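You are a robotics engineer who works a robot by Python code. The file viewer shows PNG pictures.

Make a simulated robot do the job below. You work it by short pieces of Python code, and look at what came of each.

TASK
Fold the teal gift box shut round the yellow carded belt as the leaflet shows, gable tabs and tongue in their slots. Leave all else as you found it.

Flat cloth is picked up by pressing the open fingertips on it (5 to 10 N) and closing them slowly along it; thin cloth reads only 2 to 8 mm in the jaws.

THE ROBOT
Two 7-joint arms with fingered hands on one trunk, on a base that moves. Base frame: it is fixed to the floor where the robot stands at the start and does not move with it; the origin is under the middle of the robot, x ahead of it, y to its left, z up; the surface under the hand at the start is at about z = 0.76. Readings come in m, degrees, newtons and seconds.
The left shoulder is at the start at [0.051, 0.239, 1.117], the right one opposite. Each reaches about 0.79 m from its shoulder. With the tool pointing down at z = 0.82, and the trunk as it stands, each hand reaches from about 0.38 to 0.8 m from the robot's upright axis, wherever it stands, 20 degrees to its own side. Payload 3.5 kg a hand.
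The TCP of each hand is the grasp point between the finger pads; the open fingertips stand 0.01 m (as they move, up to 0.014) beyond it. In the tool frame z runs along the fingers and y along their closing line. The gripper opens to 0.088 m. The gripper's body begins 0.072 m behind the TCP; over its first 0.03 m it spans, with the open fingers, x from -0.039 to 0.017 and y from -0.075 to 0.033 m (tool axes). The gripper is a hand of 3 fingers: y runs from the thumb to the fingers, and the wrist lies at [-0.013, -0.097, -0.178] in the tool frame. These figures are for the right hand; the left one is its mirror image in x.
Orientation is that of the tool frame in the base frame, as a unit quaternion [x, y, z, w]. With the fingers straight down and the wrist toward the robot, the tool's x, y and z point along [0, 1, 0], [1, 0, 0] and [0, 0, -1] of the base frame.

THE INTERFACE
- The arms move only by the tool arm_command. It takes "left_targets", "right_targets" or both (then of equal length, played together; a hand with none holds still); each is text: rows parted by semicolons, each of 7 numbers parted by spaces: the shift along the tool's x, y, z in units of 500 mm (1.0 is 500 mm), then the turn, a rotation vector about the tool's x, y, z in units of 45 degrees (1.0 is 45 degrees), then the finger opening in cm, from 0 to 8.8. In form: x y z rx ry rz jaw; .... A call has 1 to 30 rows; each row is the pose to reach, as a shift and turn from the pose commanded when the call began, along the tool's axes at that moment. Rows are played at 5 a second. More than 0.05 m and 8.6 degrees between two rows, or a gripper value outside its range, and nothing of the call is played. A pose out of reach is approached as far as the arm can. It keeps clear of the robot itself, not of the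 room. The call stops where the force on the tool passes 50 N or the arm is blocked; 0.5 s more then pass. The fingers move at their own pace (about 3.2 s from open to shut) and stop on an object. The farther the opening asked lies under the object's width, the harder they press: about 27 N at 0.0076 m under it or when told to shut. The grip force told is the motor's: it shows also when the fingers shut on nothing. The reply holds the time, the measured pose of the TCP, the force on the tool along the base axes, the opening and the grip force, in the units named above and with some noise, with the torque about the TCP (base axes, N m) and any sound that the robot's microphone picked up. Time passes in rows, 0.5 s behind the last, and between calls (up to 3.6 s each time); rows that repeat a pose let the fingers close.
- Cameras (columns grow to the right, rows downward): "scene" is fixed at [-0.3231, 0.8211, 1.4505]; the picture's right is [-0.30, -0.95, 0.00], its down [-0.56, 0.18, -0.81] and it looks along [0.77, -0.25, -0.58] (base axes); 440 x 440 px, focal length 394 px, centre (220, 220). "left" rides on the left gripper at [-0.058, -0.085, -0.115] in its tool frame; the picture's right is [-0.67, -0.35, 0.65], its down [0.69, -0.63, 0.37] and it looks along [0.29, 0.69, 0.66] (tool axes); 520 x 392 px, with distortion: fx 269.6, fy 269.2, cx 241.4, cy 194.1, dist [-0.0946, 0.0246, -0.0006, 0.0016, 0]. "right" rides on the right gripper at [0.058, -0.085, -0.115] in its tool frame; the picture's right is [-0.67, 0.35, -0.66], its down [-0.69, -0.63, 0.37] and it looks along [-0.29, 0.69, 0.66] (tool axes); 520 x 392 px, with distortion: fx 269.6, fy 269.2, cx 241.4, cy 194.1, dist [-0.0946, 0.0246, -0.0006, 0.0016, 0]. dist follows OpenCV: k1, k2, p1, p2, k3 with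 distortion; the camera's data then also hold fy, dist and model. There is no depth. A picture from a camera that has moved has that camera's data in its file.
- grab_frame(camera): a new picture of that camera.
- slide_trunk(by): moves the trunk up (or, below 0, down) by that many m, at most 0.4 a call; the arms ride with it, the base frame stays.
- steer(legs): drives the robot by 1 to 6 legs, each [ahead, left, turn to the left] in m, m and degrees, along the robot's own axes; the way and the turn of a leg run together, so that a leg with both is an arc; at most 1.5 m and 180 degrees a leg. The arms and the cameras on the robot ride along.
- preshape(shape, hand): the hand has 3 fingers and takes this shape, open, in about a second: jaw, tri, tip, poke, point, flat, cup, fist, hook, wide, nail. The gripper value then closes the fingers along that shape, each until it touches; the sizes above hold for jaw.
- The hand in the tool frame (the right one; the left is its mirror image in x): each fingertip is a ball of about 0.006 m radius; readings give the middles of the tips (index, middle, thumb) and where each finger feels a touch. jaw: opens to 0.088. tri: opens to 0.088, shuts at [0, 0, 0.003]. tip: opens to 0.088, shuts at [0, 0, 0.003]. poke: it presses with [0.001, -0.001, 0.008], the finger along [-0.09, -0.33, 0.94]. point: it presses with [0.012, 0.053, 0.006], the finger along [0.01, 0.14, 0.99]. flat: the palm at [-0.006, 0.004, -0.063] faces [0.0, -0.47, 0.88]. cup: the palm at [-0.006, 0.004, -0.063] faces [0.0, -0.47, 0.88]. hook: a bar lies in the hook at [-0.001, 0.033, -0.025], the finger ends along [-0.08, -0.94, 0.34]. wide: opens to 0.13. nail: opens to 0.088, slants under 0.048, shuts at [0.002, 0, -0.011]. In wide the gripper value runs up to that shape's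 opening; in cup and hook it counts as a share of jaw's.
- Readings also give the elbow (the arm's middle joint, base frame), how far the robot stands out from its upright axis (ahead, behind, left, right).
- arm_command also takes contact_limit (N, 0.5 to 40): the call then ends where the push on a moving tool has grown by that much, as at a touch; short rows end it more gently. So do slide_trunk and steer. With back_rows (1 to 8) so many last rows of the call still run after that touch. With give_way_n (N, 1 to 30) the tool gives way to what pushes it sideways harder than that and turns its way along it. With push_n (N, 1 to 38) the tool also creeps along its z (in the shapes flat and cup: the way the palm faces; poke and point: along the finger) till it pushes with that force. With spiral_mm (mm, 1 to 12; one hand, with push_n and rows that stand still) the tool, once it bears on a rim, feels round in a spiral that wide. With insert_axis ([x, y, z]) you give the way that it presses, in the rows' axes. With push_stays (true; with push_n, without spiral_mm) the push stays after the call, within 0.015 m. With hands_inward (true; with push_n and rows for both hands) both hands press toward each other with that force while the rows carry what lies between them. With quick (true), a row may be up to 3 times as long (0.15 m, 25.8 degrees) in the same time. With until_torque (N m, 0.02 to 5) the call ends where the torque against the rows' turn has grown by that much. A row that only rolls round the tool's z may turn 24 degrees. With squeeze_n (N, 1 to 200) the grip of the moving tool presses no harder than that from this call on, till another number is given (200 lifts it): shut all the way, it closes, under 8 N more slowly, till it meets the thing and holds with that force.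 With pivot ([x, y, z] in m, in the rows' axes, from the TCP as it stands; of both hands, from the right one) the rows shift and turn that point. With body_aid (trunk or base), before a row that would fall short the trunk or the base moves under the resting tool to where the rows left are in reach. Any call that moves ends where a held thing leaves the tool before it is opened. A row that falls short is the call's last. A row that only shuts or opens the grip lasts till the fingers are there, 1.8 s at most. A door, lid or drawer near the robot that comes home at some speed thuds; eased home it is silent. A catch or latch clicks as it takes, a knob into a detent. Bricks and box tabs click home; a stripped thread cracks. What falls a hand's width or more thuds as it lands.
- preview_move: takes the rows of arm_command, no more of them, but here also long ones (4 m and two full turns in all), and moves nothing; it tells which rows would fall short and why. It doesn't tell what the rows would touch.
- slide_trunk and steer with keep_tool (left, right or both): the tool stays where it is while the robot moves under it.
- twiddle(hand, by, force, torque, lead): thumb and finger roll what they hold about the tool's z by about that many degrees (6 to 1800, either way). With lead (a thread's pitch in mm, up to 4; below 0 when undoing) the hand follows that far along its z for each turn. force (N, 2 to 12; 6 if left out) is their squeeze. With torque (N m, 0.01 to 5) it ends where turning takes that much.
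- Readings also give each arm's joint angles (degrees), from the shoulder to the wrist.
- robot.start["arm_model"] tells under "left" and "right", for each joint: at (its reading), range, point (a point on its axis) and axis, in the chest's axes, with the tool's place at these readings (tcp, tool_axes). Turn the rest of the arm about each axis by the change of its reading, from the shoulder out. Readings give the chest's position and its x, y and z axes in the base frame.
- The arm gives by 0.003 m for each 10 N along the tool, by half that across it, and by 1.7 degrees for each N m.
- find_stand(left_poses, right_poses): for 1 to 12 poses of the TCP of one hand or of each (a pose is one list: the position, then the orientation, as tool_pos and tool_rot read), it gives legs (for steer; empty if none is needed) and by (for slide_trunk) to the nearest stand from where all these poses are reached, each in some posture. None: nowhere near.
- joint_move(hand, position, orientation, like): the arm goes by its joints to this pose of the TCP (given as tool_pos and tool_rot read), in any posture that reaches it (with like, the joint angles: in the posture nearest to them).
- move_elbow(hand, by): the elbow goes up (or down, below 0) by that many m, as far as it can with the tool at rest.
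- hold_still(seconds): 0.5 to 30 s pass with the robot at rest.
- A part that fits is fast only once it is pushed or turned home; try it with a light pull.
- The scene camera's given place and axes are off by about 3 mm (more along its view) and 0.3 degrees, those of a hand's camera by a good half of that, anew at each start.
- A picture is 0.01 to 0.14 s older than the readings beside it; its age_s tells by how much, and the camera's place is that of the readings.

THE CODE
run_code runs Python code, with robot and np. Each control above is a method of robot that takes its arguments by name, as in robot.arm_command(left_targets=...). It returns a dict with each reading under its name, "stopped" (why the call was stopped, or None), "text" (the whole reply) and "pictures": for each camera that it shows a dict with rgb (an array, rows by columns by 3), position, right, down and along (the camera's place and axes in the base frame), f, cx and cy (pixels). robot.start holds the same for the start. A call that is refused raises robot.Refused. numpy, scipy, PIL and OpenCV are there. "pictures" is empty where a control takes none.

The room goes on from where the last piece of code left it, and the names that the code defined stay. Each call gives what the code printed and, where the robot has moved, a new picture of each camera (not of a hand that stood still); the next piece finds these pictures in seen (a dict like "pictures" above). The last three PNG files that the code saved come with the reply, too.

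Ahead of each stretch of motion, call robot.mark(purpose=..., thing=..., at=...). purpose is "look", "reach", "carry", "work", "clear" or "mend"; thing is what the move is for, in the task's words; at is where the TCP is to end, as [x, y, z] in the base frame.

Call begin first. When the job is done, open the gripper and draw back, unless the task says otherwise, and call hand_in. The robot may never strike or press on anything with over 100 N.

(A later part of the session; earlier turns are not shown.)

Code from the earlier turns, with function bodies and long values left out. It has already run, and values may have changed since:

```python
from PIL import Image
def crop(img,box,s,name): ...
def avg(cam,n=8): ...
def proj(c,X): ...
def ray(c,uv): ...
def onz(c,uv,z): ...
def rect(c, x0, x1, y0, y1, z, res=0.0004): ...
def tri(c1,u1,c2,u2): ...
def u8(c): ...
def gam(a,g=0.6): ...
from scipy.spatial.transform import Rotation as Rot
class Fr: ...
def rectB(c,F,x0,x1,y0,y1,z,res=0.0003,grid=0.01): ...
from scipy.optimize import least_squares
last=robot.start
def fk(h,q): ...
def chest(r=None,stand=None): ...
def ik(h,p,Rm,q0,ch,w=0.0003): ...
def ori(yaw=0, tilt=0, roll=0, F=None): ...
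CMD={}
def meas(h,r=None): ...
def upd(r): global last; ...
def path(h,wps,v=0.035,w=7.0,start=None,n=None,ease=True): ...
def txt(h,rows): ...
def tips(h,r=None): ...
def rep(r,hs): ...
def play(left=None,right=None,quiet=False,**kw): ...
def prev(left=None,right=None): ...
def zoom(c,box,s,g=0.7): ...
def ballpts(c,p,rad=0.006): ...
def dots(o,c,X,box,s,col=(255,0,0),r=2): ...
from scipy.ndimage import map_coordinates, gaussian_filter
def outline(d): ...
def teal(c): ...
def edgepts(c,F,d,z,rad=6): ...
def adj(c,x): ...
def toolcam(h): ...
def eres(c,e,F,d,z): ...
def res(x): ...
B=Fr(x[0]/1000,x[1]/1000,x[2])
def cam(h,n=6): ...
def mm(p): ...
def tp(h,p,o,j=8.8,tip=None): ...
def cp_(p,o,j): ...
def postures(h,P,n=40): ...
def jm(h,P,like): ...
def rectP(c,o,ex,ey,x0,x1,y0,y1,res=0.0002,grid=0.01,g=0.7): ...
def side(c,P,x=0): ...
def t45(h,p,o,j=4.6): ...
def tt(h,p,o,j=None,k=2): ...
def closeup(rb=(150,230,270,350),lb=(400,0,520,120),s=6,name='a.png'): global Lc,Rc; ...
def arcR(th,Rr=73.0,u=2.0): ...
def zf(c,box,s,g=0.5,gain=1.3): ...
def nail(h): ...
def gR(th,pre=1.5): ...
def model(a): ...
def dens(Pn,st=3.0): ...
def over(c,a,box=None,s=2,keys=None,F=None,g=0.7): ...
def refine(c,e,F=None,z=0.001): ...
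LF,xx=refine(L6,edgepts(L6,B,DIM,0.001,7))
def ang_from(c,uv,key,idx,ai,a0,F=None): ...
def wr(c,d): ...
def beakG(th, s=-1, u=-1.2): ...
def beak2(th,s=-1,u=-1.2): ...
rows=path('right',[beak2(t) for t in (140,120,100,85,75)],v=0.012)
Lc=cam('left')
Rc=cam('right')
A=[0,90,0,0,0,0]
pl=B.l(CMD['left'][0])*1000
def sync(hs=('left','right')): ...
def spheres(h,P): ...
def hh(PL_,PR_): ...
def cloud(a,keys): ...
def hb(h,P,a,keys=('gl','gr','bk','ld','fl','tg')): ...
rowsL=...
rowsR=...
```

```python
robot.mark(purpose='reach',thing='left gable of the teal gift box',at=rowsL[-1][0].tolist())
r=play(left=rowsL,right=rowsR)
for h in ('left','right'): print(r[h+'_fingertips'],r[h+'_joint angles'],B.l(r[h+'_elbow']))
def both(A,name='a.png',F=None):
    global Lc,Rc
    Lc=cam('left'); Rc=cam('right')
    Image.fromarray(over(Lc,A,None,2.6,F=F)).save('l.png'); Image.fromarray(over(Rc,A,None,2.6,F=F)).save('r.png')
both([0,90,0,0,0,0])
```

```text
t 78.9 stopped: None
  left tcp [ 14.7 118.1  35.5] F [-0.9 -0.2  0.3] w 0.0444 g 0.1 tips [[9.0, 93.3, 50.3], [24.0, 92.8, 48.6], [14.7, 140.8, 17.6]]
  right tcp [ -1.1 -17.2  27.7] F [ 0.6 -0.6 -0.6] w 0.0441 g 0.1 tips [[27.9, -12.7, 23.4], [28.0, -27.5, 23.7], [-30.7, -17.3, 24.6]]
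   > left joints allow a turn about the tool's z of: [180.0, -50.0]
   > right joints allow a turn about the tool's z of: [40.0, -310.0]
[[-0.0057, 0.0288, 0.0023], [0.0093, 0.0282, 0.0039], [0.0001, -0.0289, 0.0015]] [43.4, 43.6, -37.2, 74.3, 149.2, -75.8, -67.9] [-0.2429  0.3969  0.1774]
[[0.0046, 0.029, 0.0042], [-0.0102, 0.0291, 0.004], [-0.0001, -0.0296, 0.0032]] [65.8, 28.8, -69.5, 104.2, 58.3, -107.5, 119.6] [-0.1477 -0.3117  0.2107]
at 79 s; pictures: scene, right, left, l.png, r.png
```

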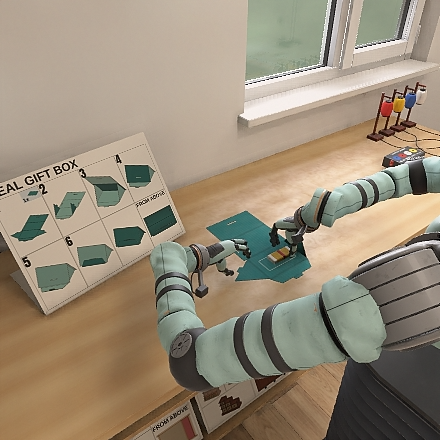

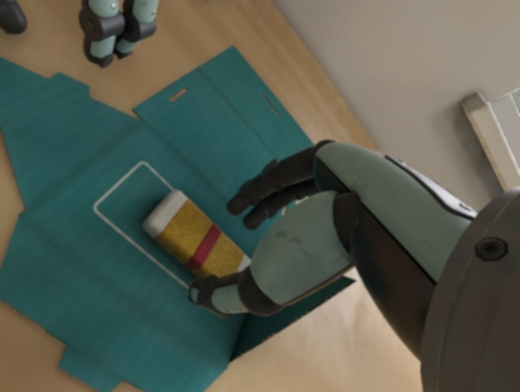

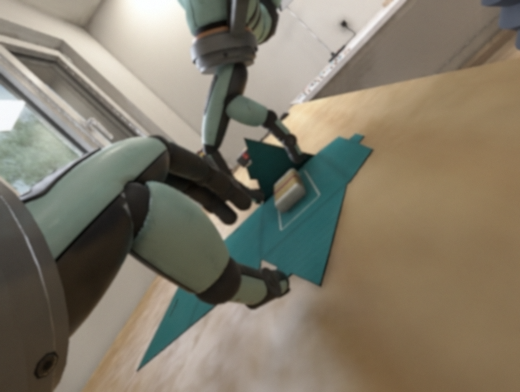

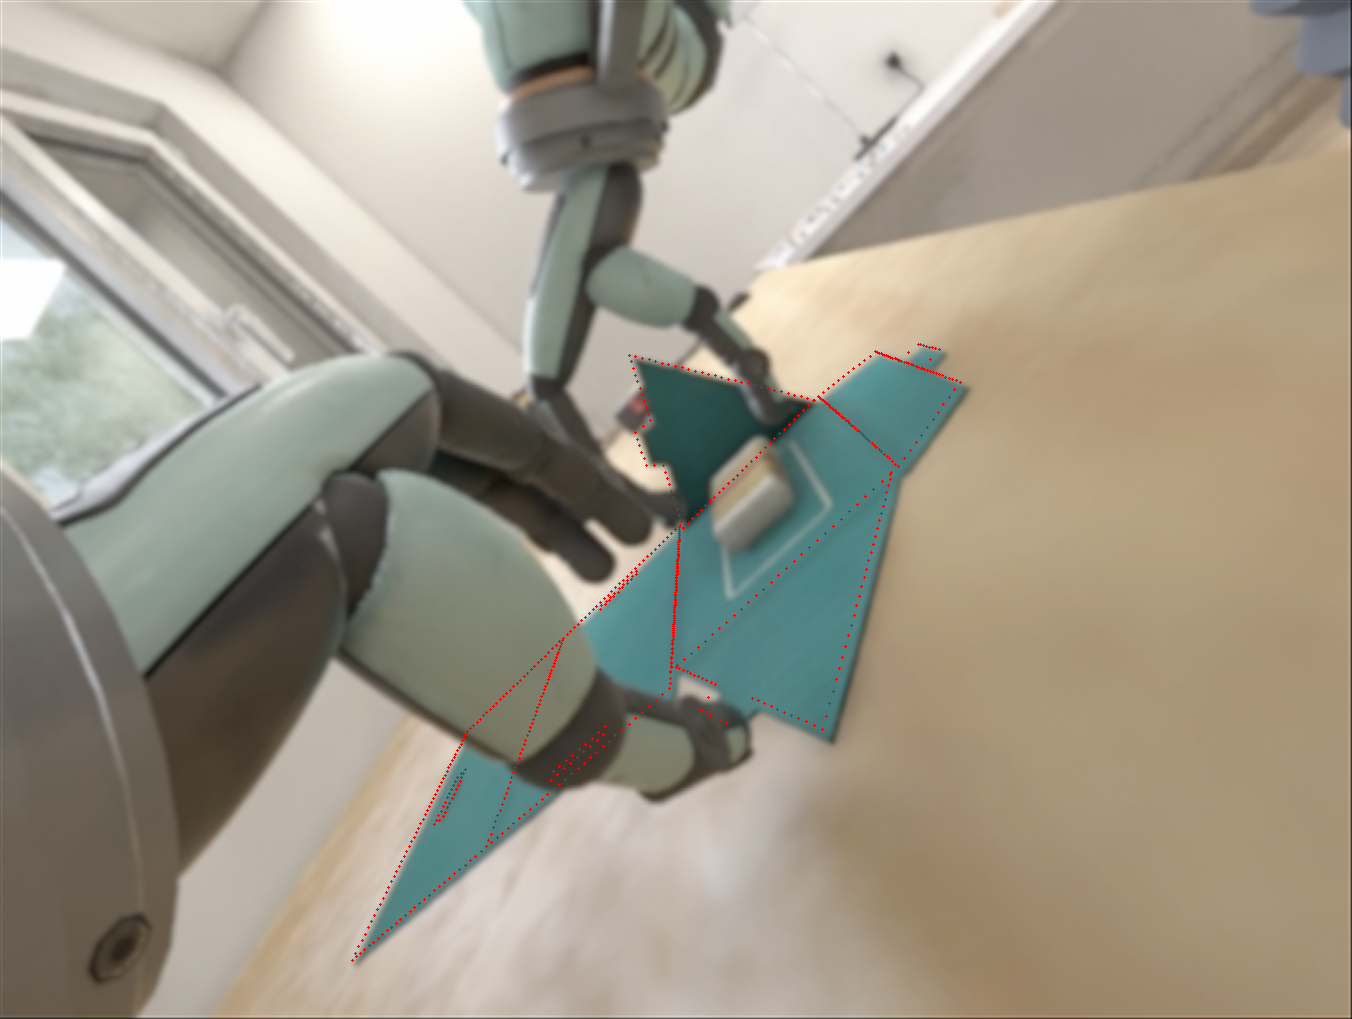

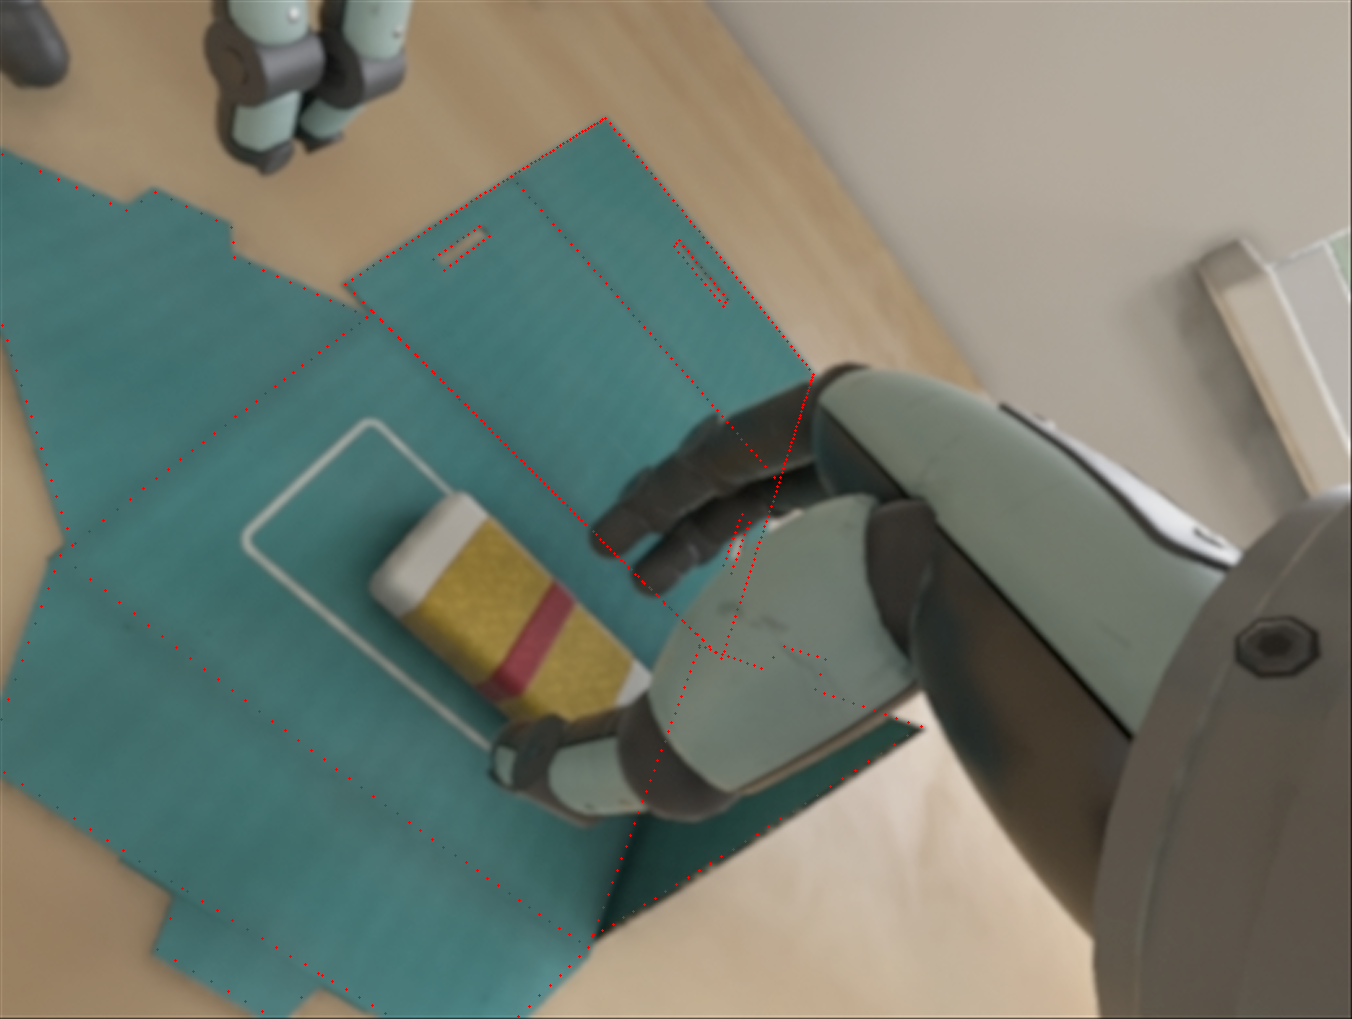

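```python
robot.mark(purpose='work',thing='teal gift box (hold its floor down)',at=mm((0,-13,12)).tolist())
r=play(right=path('right',[cp_((0,-13,16),(0,0,0),4.6),cp_((0,-13,8),(0,0,0),4.6)],n=7,ease=False),contact_limit=3)
p,Q=CMD['right']; r=play(right=[(p,Q,4.6)]*4,push_n=11,push_stays=True)
OL=(-90,35,0)
robot.mark(purpose='reach',thing='left gable of the teal gift box',at=tt('left',(4,134,7),OL)[0].tolist())
r=play(left=path('left',[tt('left',(13.5,139.5,11),OL),tt('left',(13.5,139.5,2),OL)],n=10,ease=False),contact_limit=1.8)
z0=B.l(tips('left'))[2,2]*1000
rows=path('left',[tt('left',(2.8,133.3,z0-0.5),OL)],n=10,ease=False)
r=play(left=rows+[rows[-1]]*2,contact_limit=3.5)
print(r['left_fingertips'])
def closeL(lb=(210,220,330,340),rb=(0,0,120,120)):
    global Lc,Rc
    Lc=cam('left'); Rc=cam('right')
    Image.fromarray(np.hstack([zoom(Lc,lb,6),zoom(Rc,rb,6)])).save('a.png')
closeL()
```

```text
t 80.9 stopped: stopped in row 7 (right hand): the force on the tool changed by as much as was asked; the commanded pose now lies on the row's line, as far along as the tool got
  right tcp [ -0.9 -14.3  11.9] F [-0.9  0.1 -1.3] w 0.0445 g 0.1 tips [[27.9, -9.7, 7.7], [28.1, -24.6, 7.9], [-30.5, -14.4, 8.8]]
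   > right joints allow a turn about the tool's z of: [50.0, -300.0]
   > stopped in row 7 (right hand): the force on the tool changed by as much as was asked; the commanded pose now lies on the row's line, as far along as the tool got
t 81.9 stopped: None
  right tcp [ -0.7 -14.6  10.4] F [ 1.1 -1.1 12.1] w 0.0456 g 0.0 tips [[27.7, -10.7, 7.9], [27.7, -23.9, 7.5], [-30.8, -14.4, 8.7]]
   > left_mean force: [0.33, 0.17, -0.22]
   > right_mean force: [0.62, -0.23, 9.45]
   > right_still pressing with: 11
   > right_touch: [-, [-0.0071, 0.0284, 0.0099], [0.0033, -0.033, 0.0079]]
   > right joints allow a turn about the tool's z of: [60.0, -70.0]
t 84.0 stopped: stopped in row 8 (left hand): the force on the tool changed by as much as was asked; the commanded pose now lies on the row's line, as far along as the tool got
  left tcp [ 12.8 116.4  27.2] F [ 0.5 -0.2  0.5] w 0.0451 g 0.1 tips [[7.1, 91.5, 42.0], [22.0, 91.0, 40.3], [12.7, 139.2, 8.4]]
   > left_touch: [-, -, [-0.0023, -0.0331, 0.0098]]
   > right_still pressing with: 11
   > right_touch: [[0.0085, 0.0312, 0.0105], [-0.0069, 0.0279, 0.0097], [0.0031, -0.033, 0.0104]]
   > left joints allow a turn about the tool's z of: [180.0, -50.0]
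   > stopped in row 8 (left hand): the force on the tool changed by as much as was asked; the commanded pose now lies on the row's line, as far along as the tool got
t 86.1 stopped: stopped in row 8 (left hand): the force on the tool changed by as much as was asked; the commanded pose now lies on the row's line, as far along as the tool got
  left tcp [  9.1 113.3  27.5] F [0.2 0.  1.4] w 0.0455 g 0.0 tips [[3.4, 88.5, 42.3], [18.4, 88.0, 40.6], [9.0, 136.1, 8.7]]
   > left_touch: [-, -, [-0.0033, -0.0324, 0.0097]]
   > right_still pressing with: 11
   > right_touch: [[0.0083, 0.0308, 0.0097], [-0.0071, 0.0294, 0.0095], [0.0036, -0.0335, 0.0098]]
   > left joints allow a turn about the tool's z of: [180.0, -50.0]
   > stopped in row 8 (left hand): the force on the tool changed by as much as was asked; the commanded pose now lies on the row's line, as far along as the tool got
[[-0.0057, 0.0288, 0.0023], [0.0093, 0.0282, 0.0039], [-0.0002, -0.0295, 0.0022]]
at 86 s; pictures: scene, right, left, a.png
```

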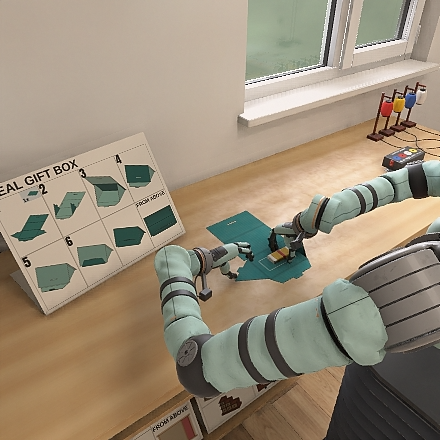

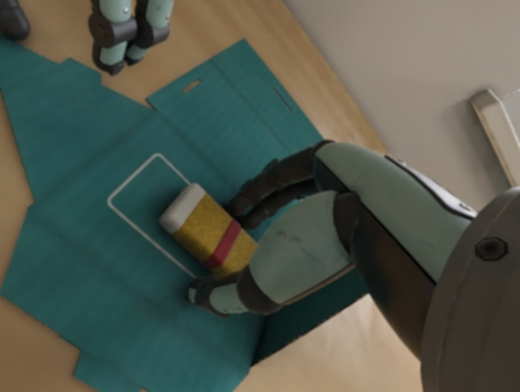

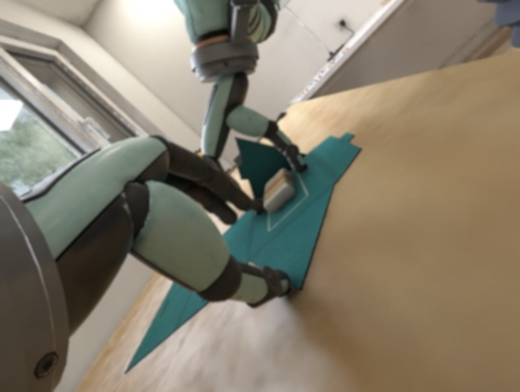

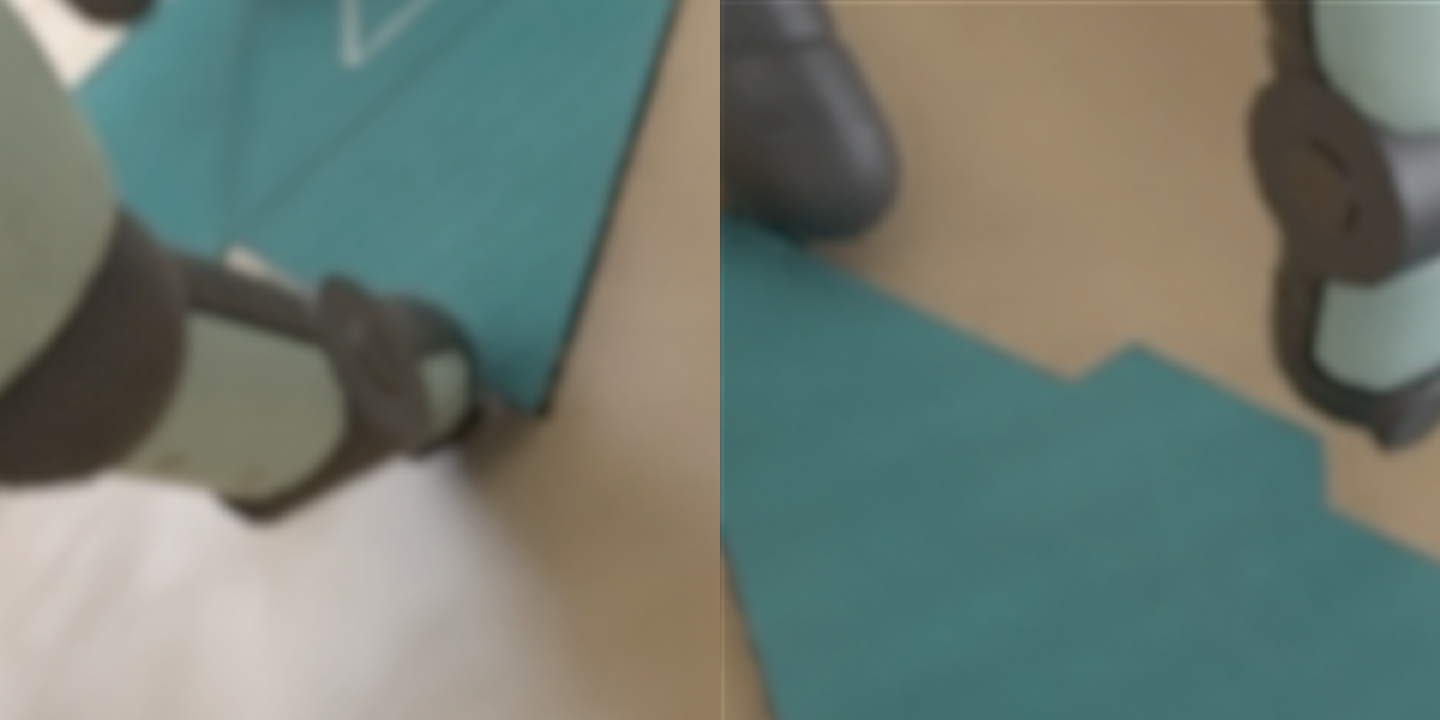

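```python
p,Q=CMD['left']; nl=nail('left'); c0=B.l(p+Q@nl)*1000; print(c0)
def gL(th,pre=5.0,dz=-0.8):
    t=np.radians(th); u=c0[0]-0.866*pre; Rr=(c0[1]-0.5*pre)-65.5
    return tp('left',(u,65.5+Rr*np.cos(t),c0[2]+dz+Rr*np.sin(t)),(-90,35-0.6*th,0),4.6,nl)
robot.mark(purpose='work',thing='left gable of the teal gift box',at=gL(48)[0].tolist())
r=play(left=[gL(0,2),gL(0,3.5),gL(0,5)])
print(r['left_fingertips'])
closeL(); Image.open('a.png').save('b.png')
r=play(left=[gL(t) for t in (0.7,2,4,6,8,9)])
print(r['left_fingertips'])
closeL()
```

```text
[  5.8491 134.5054   1.0274]
t 87.2 stopped: None
  left tcp [  5.2 111.3  26.5] F [2.4 2.8 4.1] w 0.0457 g 0.1 tips [[-0.4, 86.3, 41.0], [14.6, 86.0, 39.4], [6.9, 135.1, 7.0]]
   > left_touch: [-, -, [-0.0006, -0.034, 0.0086]]
   > right_still pressing with: 11
   > right_touch: [[0.0089, 0.0305, 0.0102], [-0.0069, 0.0291, 0.0107], [0.0037, -0.0336, 0.0102]]
   > left joints allow a turn about the tool's z of: [180.0, -50.0]
[[-0.0057, 0.0288, 0.0023], [0.0093, 0.0282, 0.0039], [0.0018, -0.0306, 0.0025]]
t 88.9 stopped: None
  left tcp [  3.8 108.4  33.2] F [1.9 1.7 0.2] w 0.0458 g 0.0 tips [[-1.9, 82.3, 45.5], [13.1, 82.0, 43.8], [2.9, 132.2, 16.0]]
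   > left_touch: [-, -, [-0.0043, -0.0334, 0.0104]]
   > right_still pressing with: 11
   > right_touch: [[0.0072, 0.0327, 0.0099], [-0.007, 0.0279, 0.0097], [0.0015, -0.0328, 0.0091]]
   > left joints allow a turn about the tool's z of: [190.0, -40.0]
[[-0.0057, 0.0288, 0.0023], [0.0093, 0.0282, 0.0039], [-0.0009, -0.0292, 0.0031]]
at 89 s; pictures: scene, left, b.png, a.png
```

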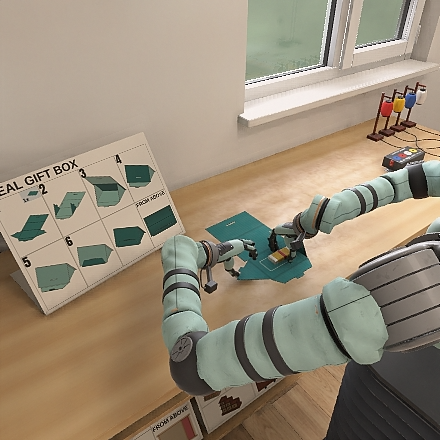

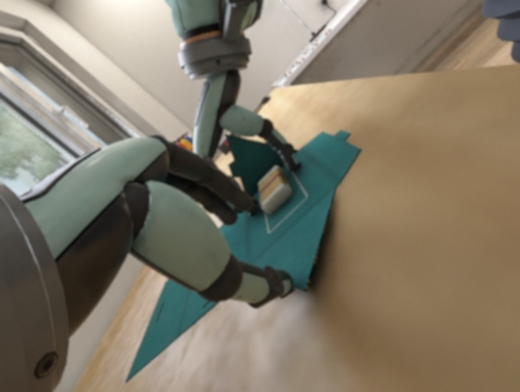

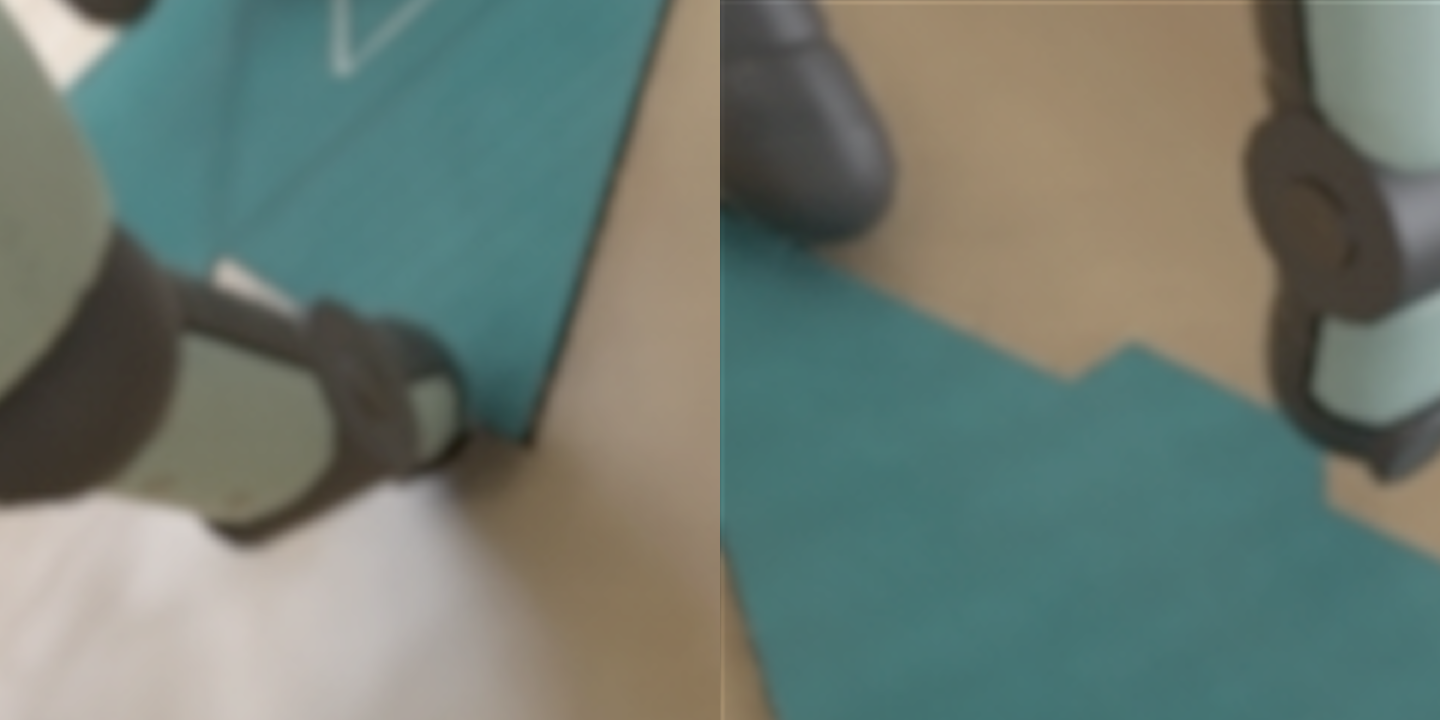

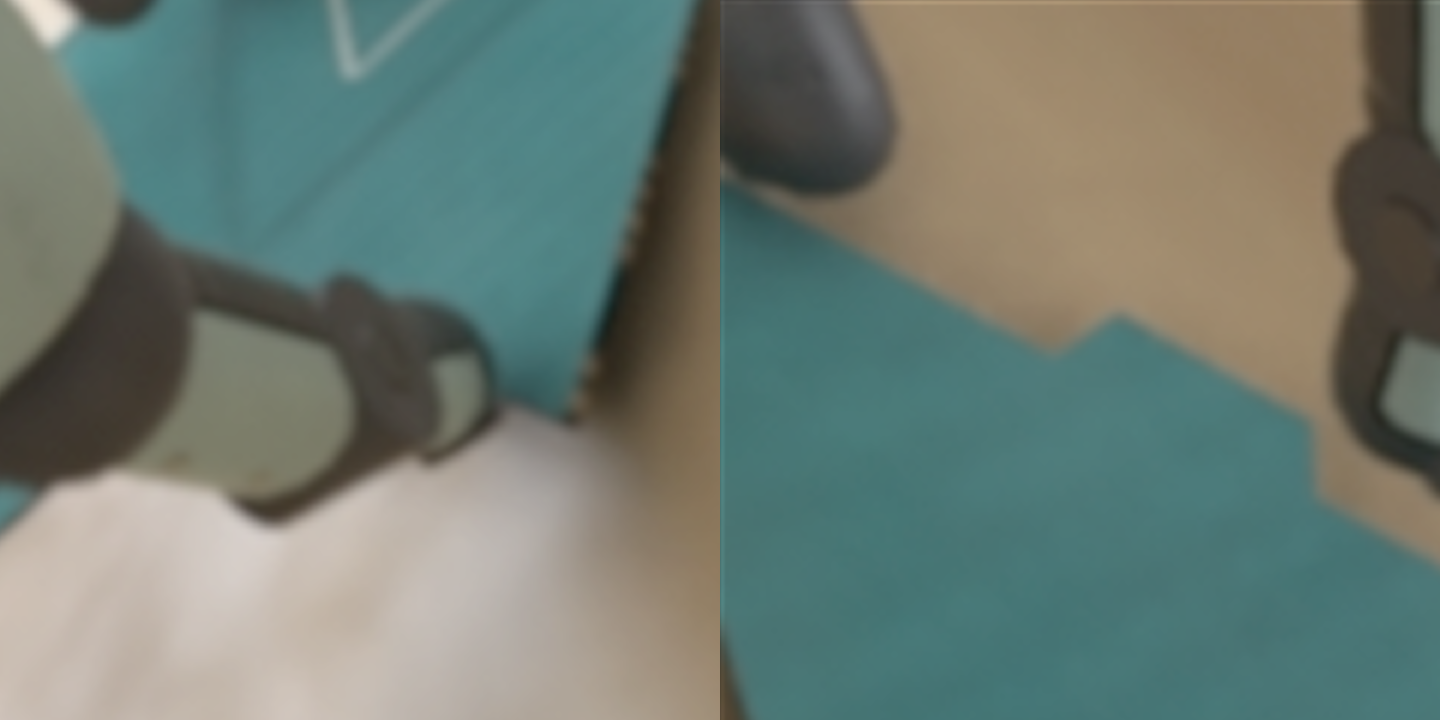

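```python
r=play(left=[gL(t) for t in (11,15,20,25,30,35,40,44,47,48)])
print(r['left_fingertips'],r['left_joint angles']); rep(r,['right'])
print(np.degrees(Rot.from_matrix(meas('right')[1]@ori(0,0,0).T).as_rotvec()))
both([48,90,0,0,0,0])
```

```text
t 92.2 stopped: None
  left tcp [ 3.2 78.6 61.4] F [ 0.4 -0.3 -0.6] w 0.0445 g 0.1 tips [[-2.3, 49.7, 62.1], [12.7, 50.2, 60.5], [3.0, 107.3, 56.2]]
   > right_still pressing with: 11
   > right_touch: [-, [-0.0068, 0.028, 0.0101], [0.0043, -0.0324, 0.0103]]
   > left joints allow a turn about the tool's z of: [200.0, -80.0]
[[-0.0057, 0.0288, 0.0023], [0.0093, 0.0282, 0.0039], [-0.0001, -0.029, 0.0022]] [59.0, 47.9, -51.7, 92.6, 116.5, -69.4, -29.8]
t 92.2 stopped: None
  right tcp [ -1.9 -13.   10.6] F [-1.3 -0.3 10.5] w 0.0453 g 0.0 tips [[27.6, -8.0, 8.3], [27.5, -22.1, 7.9], [-31.8, -13.3, 8.5]]
   > right_still pressing with: 11
   > right_touch: [-, [-0.0068, 0.028, 0.0101], [0.0043, -0.0324, 0.0103]]
   > left joints allow a turn about the tool's z of: [200.0, -80.0]
[-0.3605 -0.3057 -0.0218]
at 92 s; pictures: scene, left, l.png, r.png
```

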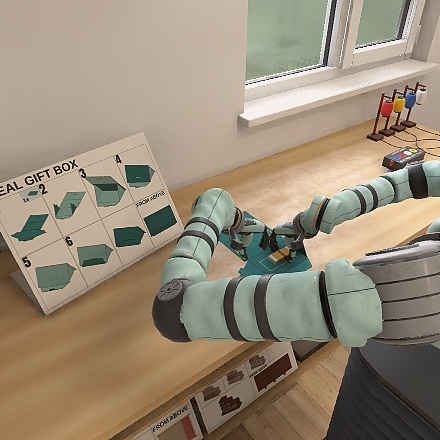

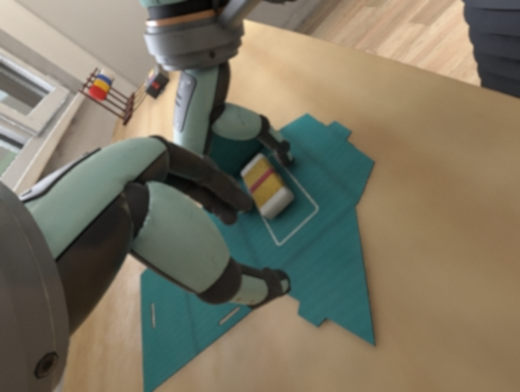

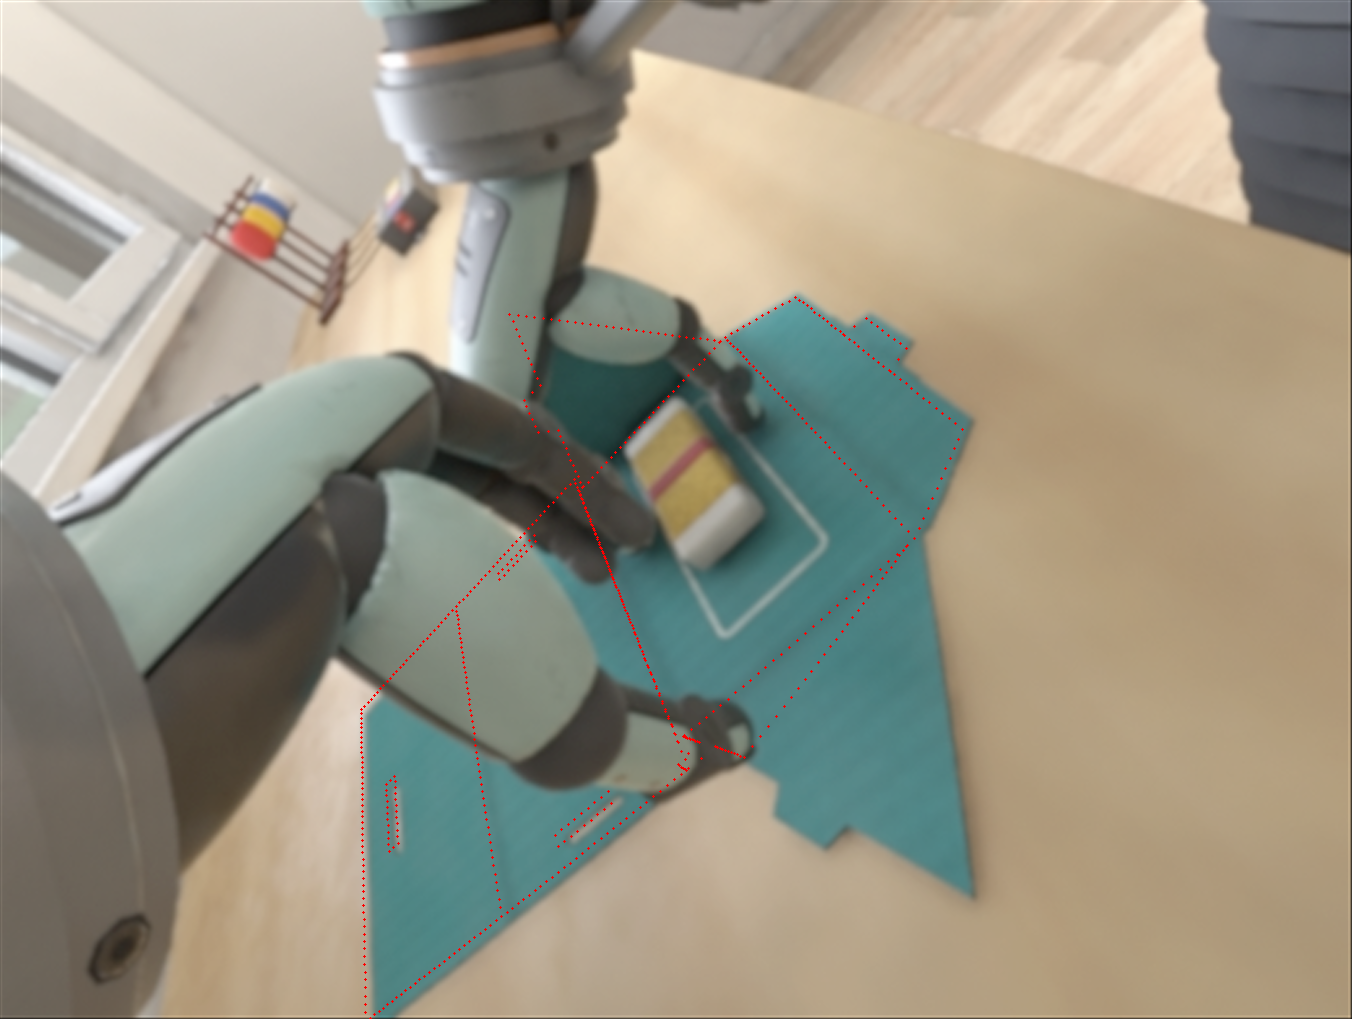

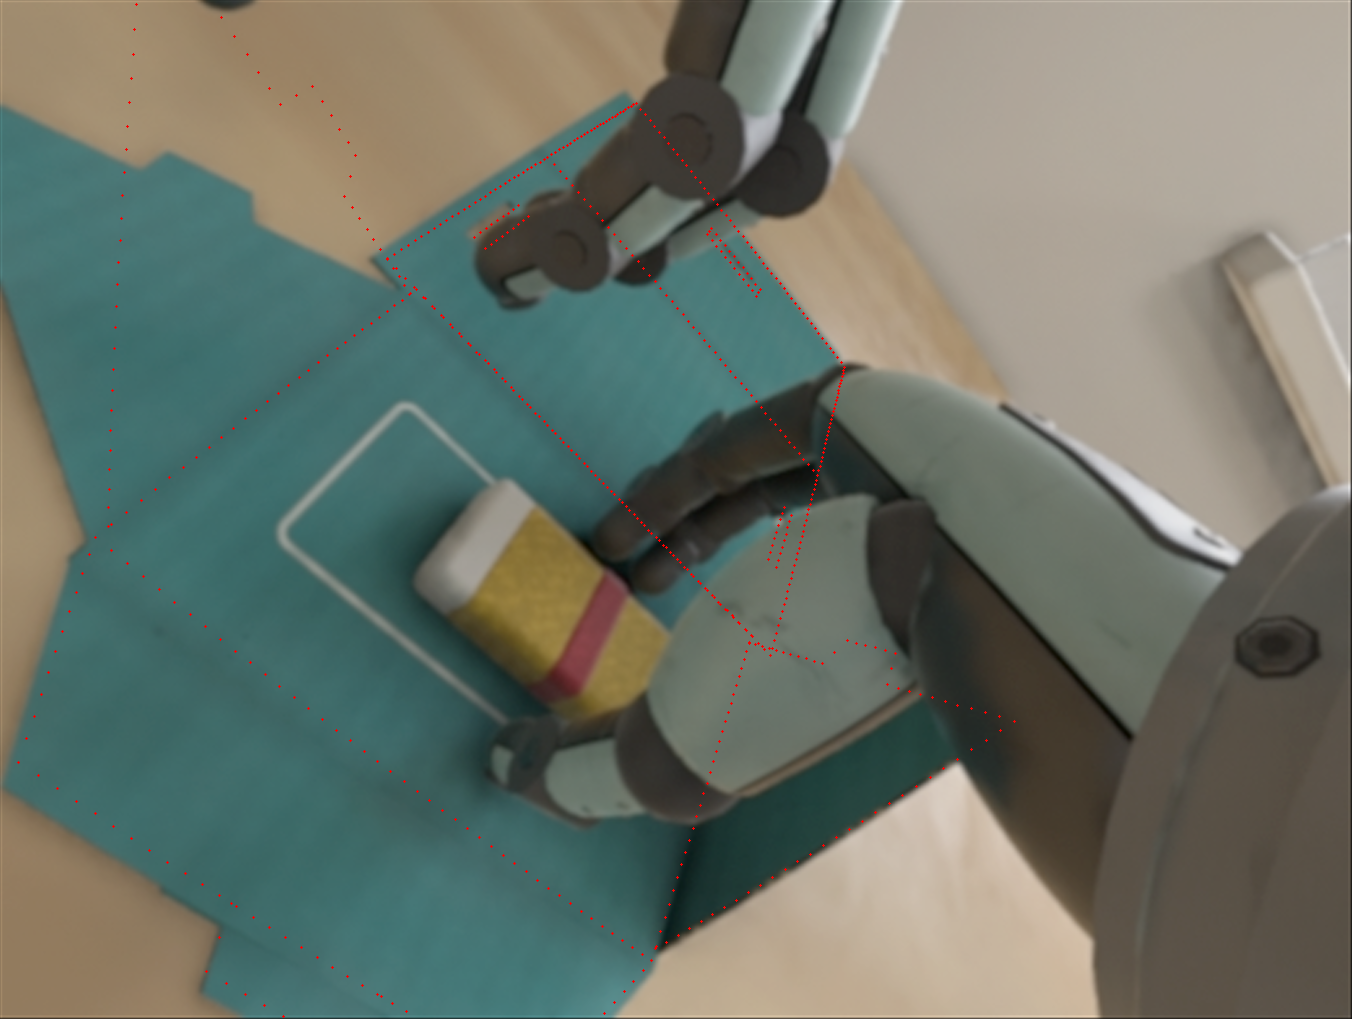

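```python
def segs(a):
    M=model(a); S=[]
    for k,idx in (('gl',range(6)),('gr',range(6)),('bk',(0,2)),('ld',(0,1,2)),('fl',(0,1,2)),('tg',(1,))):
        for i in idx: S.append((M[k][i],M[k][i+1]))
    return np.array(S)/1000
def edges3(c,F,a,rad=7):
    T=teal(c); out=[]
    for k,(p,q) in enumerate(segs(a)):
        L=np.linalg.norm(q-p)
        for t in np.arange(0.003,L-0.002,0.002)/L:
            X=F.w(p+(q-p)*t); dd=X-c['position']
            if dd@c['along']/np.linalg.norm(dd)<0.55: continue
            u=proj(c,X); e=proj(c,F.w(p+(q-p)*(t+0.01)))-u; e/=np.linalg.norm(e); n=np.array([-e[1],e[0]])
            if not(rad<u[0]<T.shape[1]-rad-1 and rad<u[1]<T.shape[0]-rad-1): continue
            s=np.arange(-rad,rad+.01,0.25); U=u+s[:,None]*n; v=map_coordinates(T,[U[:,1],U[:,0]],order=1)
            if v[0]>v[-1]: v=v[::-1]; U=U[::-1]
            col=c['rgb'][int(U[0,1]),int(U[0,0])]
            if not(col[0]<0.62*col[1] and v[0]<-14 and v[-1]>18): continue
            m=(v[:3].mean()+v[-3:].mean())/2; i=np.argmax(v>m)
            if i<4 or i>len(s)-4: continue
            out.append((k,t,*(U[i-1]+(U[i]-U[i-1])*(m-v[i-1])/(v[i]-v[i-1]))))
    return np.array(out).reshape(-1,4)
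def fit(cs,a0,free=(),F=None,its=3,rad=8,sp=5):
    F=F or B; a=np.array(a0,float); free=list(free); x=np.r_[0,0,0,a[free],np.zeros(6*len(cs))]; nf=3+len(free)
    def un(x):
        aa=a.copy(); aa[free]=x[3:nf]; o=F.w([x[0]/1000,x[1]/1000,0])
        return Fr(o[0],o[1],F.deg+x[2]),aa,[adj(c,x[nf+6*i:nf+6*i+6]) for i,c in enumerate(cs)]
    for it in range(its):
        G,aa,cc=un(x); Es=[edges3(c,G,aa,rad if it<its-1 else 5) for c in cc]
        def f(x):
            G,aa,cc=un(x); S=segs(aa); o=[x[nf:]/np.tile([1,1,1,.15,.15,.15],len(cs)),x[:3]/sp,(x[3:nf]-a[free])/15]
            for c,e in zip(cc,Es):
                if not len(e): continue
                s=S[e[:,0].astype(int)]; t=e[:,1:2]; u=proj(c,G.w(s[:,0]+(s[:,1]-s[:,0])*t)); d=proj(c,G.w(s[:,0]+(s[:,1]-s[:,0])*(t+.01)))-u; d/=np.linalg.norm(d,axis=1,keepdims=True)
                o.append(((e[:,2]-u[:,0])*d[:,1]-(e[:,3]-u[:,1])*d[:,0])/1.5)
            return np.concatenate(o)
        s=least_squares(f,x,loss='soft_l1'); x=s.x
    G,aa,cc=un(x); print('shift',x[:3].round(2),'angles',aa.round(1),'n',[len(e) for e in Es],'cam',x[nf:].round(2),'rms',np.std(s.fun).round(2))
    return G,aa,cc
G,aa,cc=fit([Lc,Rc],[1,90,0,0,0,0],(0,1))
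Image.fromarray(over(cc[0],aa,None,2.6,F=G)).save('l.png'); Image.fromarray(over(cc[1],aa,None,2.6,F=G)).save('r.png')
```

```text
shift [-2.74  1.16  1.21] angles [ 0.4 91.2  0.   0.   0.   0. ] n [280, 232] cam [-0.52 -0.09 -0.18 -0.04  0.   -0.04 -1.11  0.51  0.81 -0.05  0.03  0.  ] rms 0.19
at 92 s; pictures: l.png, r.png
```

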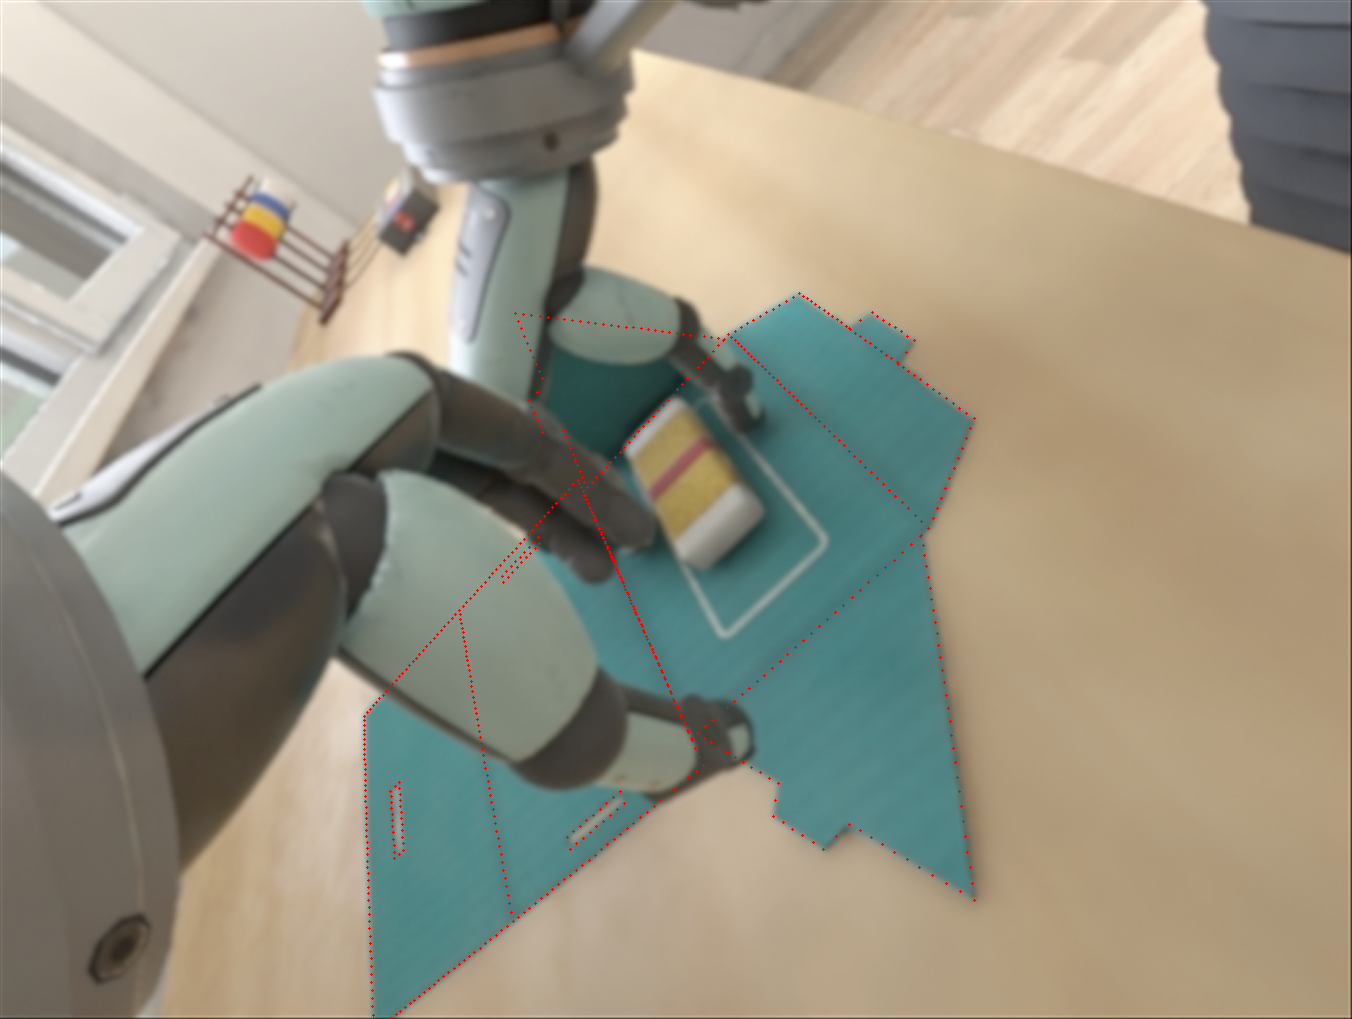

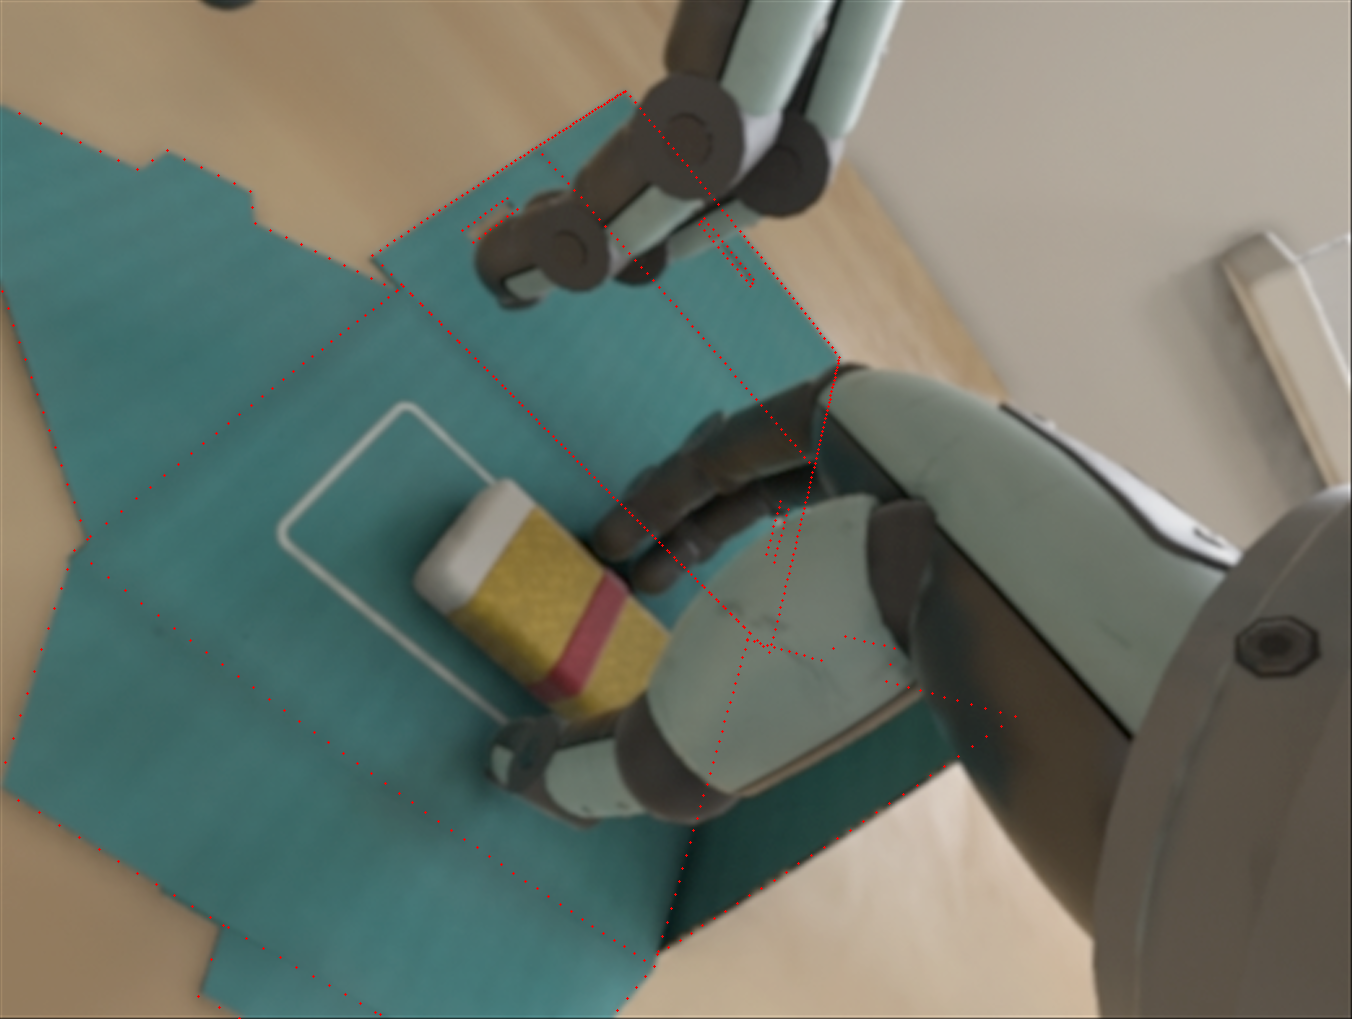

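```python
B=G; RF=cc[1]
sync(['right']); p,Q=CMD['right']
robot.mark(purpose='mend',thing='left gable of the teal gift box',at=tt('left',(12.5,139.5,8),OL)[0].tolist())
r=play(right=[(p,Q,4.6)]*3,push_n=19,push_stays=True)
r=play(left=path('left',[tt('left',(10,132,35),(-90,24,0)),tt('left',(12.5,139.5,12),OL)],v=0.015,w=6),quiet=True)
r=play(left=path('left',[tt('left',(12.5,139.5,3),OL)],n=6,ease=False),contact_limit=1.8)
print(r['left_fingertips'])
closeL()
G,aa,cc=fit([Lc,Rc],[0.4,91,0,0,0,0],(0,1)); RF=cc[1]
```

```text
t 93.2 stopped: None
  right tcp [  0.7 -14.2  10.7] F [-1.8 -1.3 21.6] w 0.0463 g 0.1 tips [[30.3, -9.7, 8.2], [29.9, -23.8, 7.8], [-29.5, -13.8, 7.9]]
   > left_mean force: [-0.04, 0.05, 0.19]
   > right_mean force: [-0.57, -0.62, 17.82]
   > right_still pressing with: 19
   > right_touch: [[0.0076, 0.0312, 0.0102], [-0.0067, 0.0277, 0.01], [0.0037, -0.0328, 0.0103]]
   > right joints allow a turn about the tool's z of: [60.0, -70.0]
t 96.3 stopped: stopped in row 4 (left hand): the force on the tool changed by as much as was asked; the commanded pose now lies on the row's line, as far along as the tool got
  left tcp [ 12.1 116.8  26.2] F [-0.1  0.3  3. ] w 0.0452 g 0.0 tips [[6.5, 91.8, 40.7], [21.6, 91.5, 39.1], [12.5, 138.9, 8.3]]
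   > left_touch: [-, -, [-0.0026, -0.0321, 0.0099]]
   > right_still pressing with: 19
   > right_touch: [[0.0079, 0.0324, 0.0103], [-0.0069, 0.0286, 0.0104], [0.0034, -0.0348, 0.0104]]
   > left joints allow a turn about the tool's z of: [180.0, -50.0]
   > stopped in row 4 (left hand): the force on the tool changed by as much as was asked; the commanded pose now lies on the row's line, as far along as the tool got
[[-0.0057, 0.0288, 0.0023], [0.0093, 0.0282, 0.0039], [0.0005, -0.0284, 0.0021]]
shift [-0.92 -1.2  -0.  ] angles [ 0.3 91.2  0.   0.   0.   0. ] n [229, 264] cam [-0.76 -0.77 -0.1  -0.02  0.01 -0.15 -2.11  0.4   1.91 -0.01  0.01  0.03] rms 0.25
at 96 s; pictures: scene, left, a.png
```

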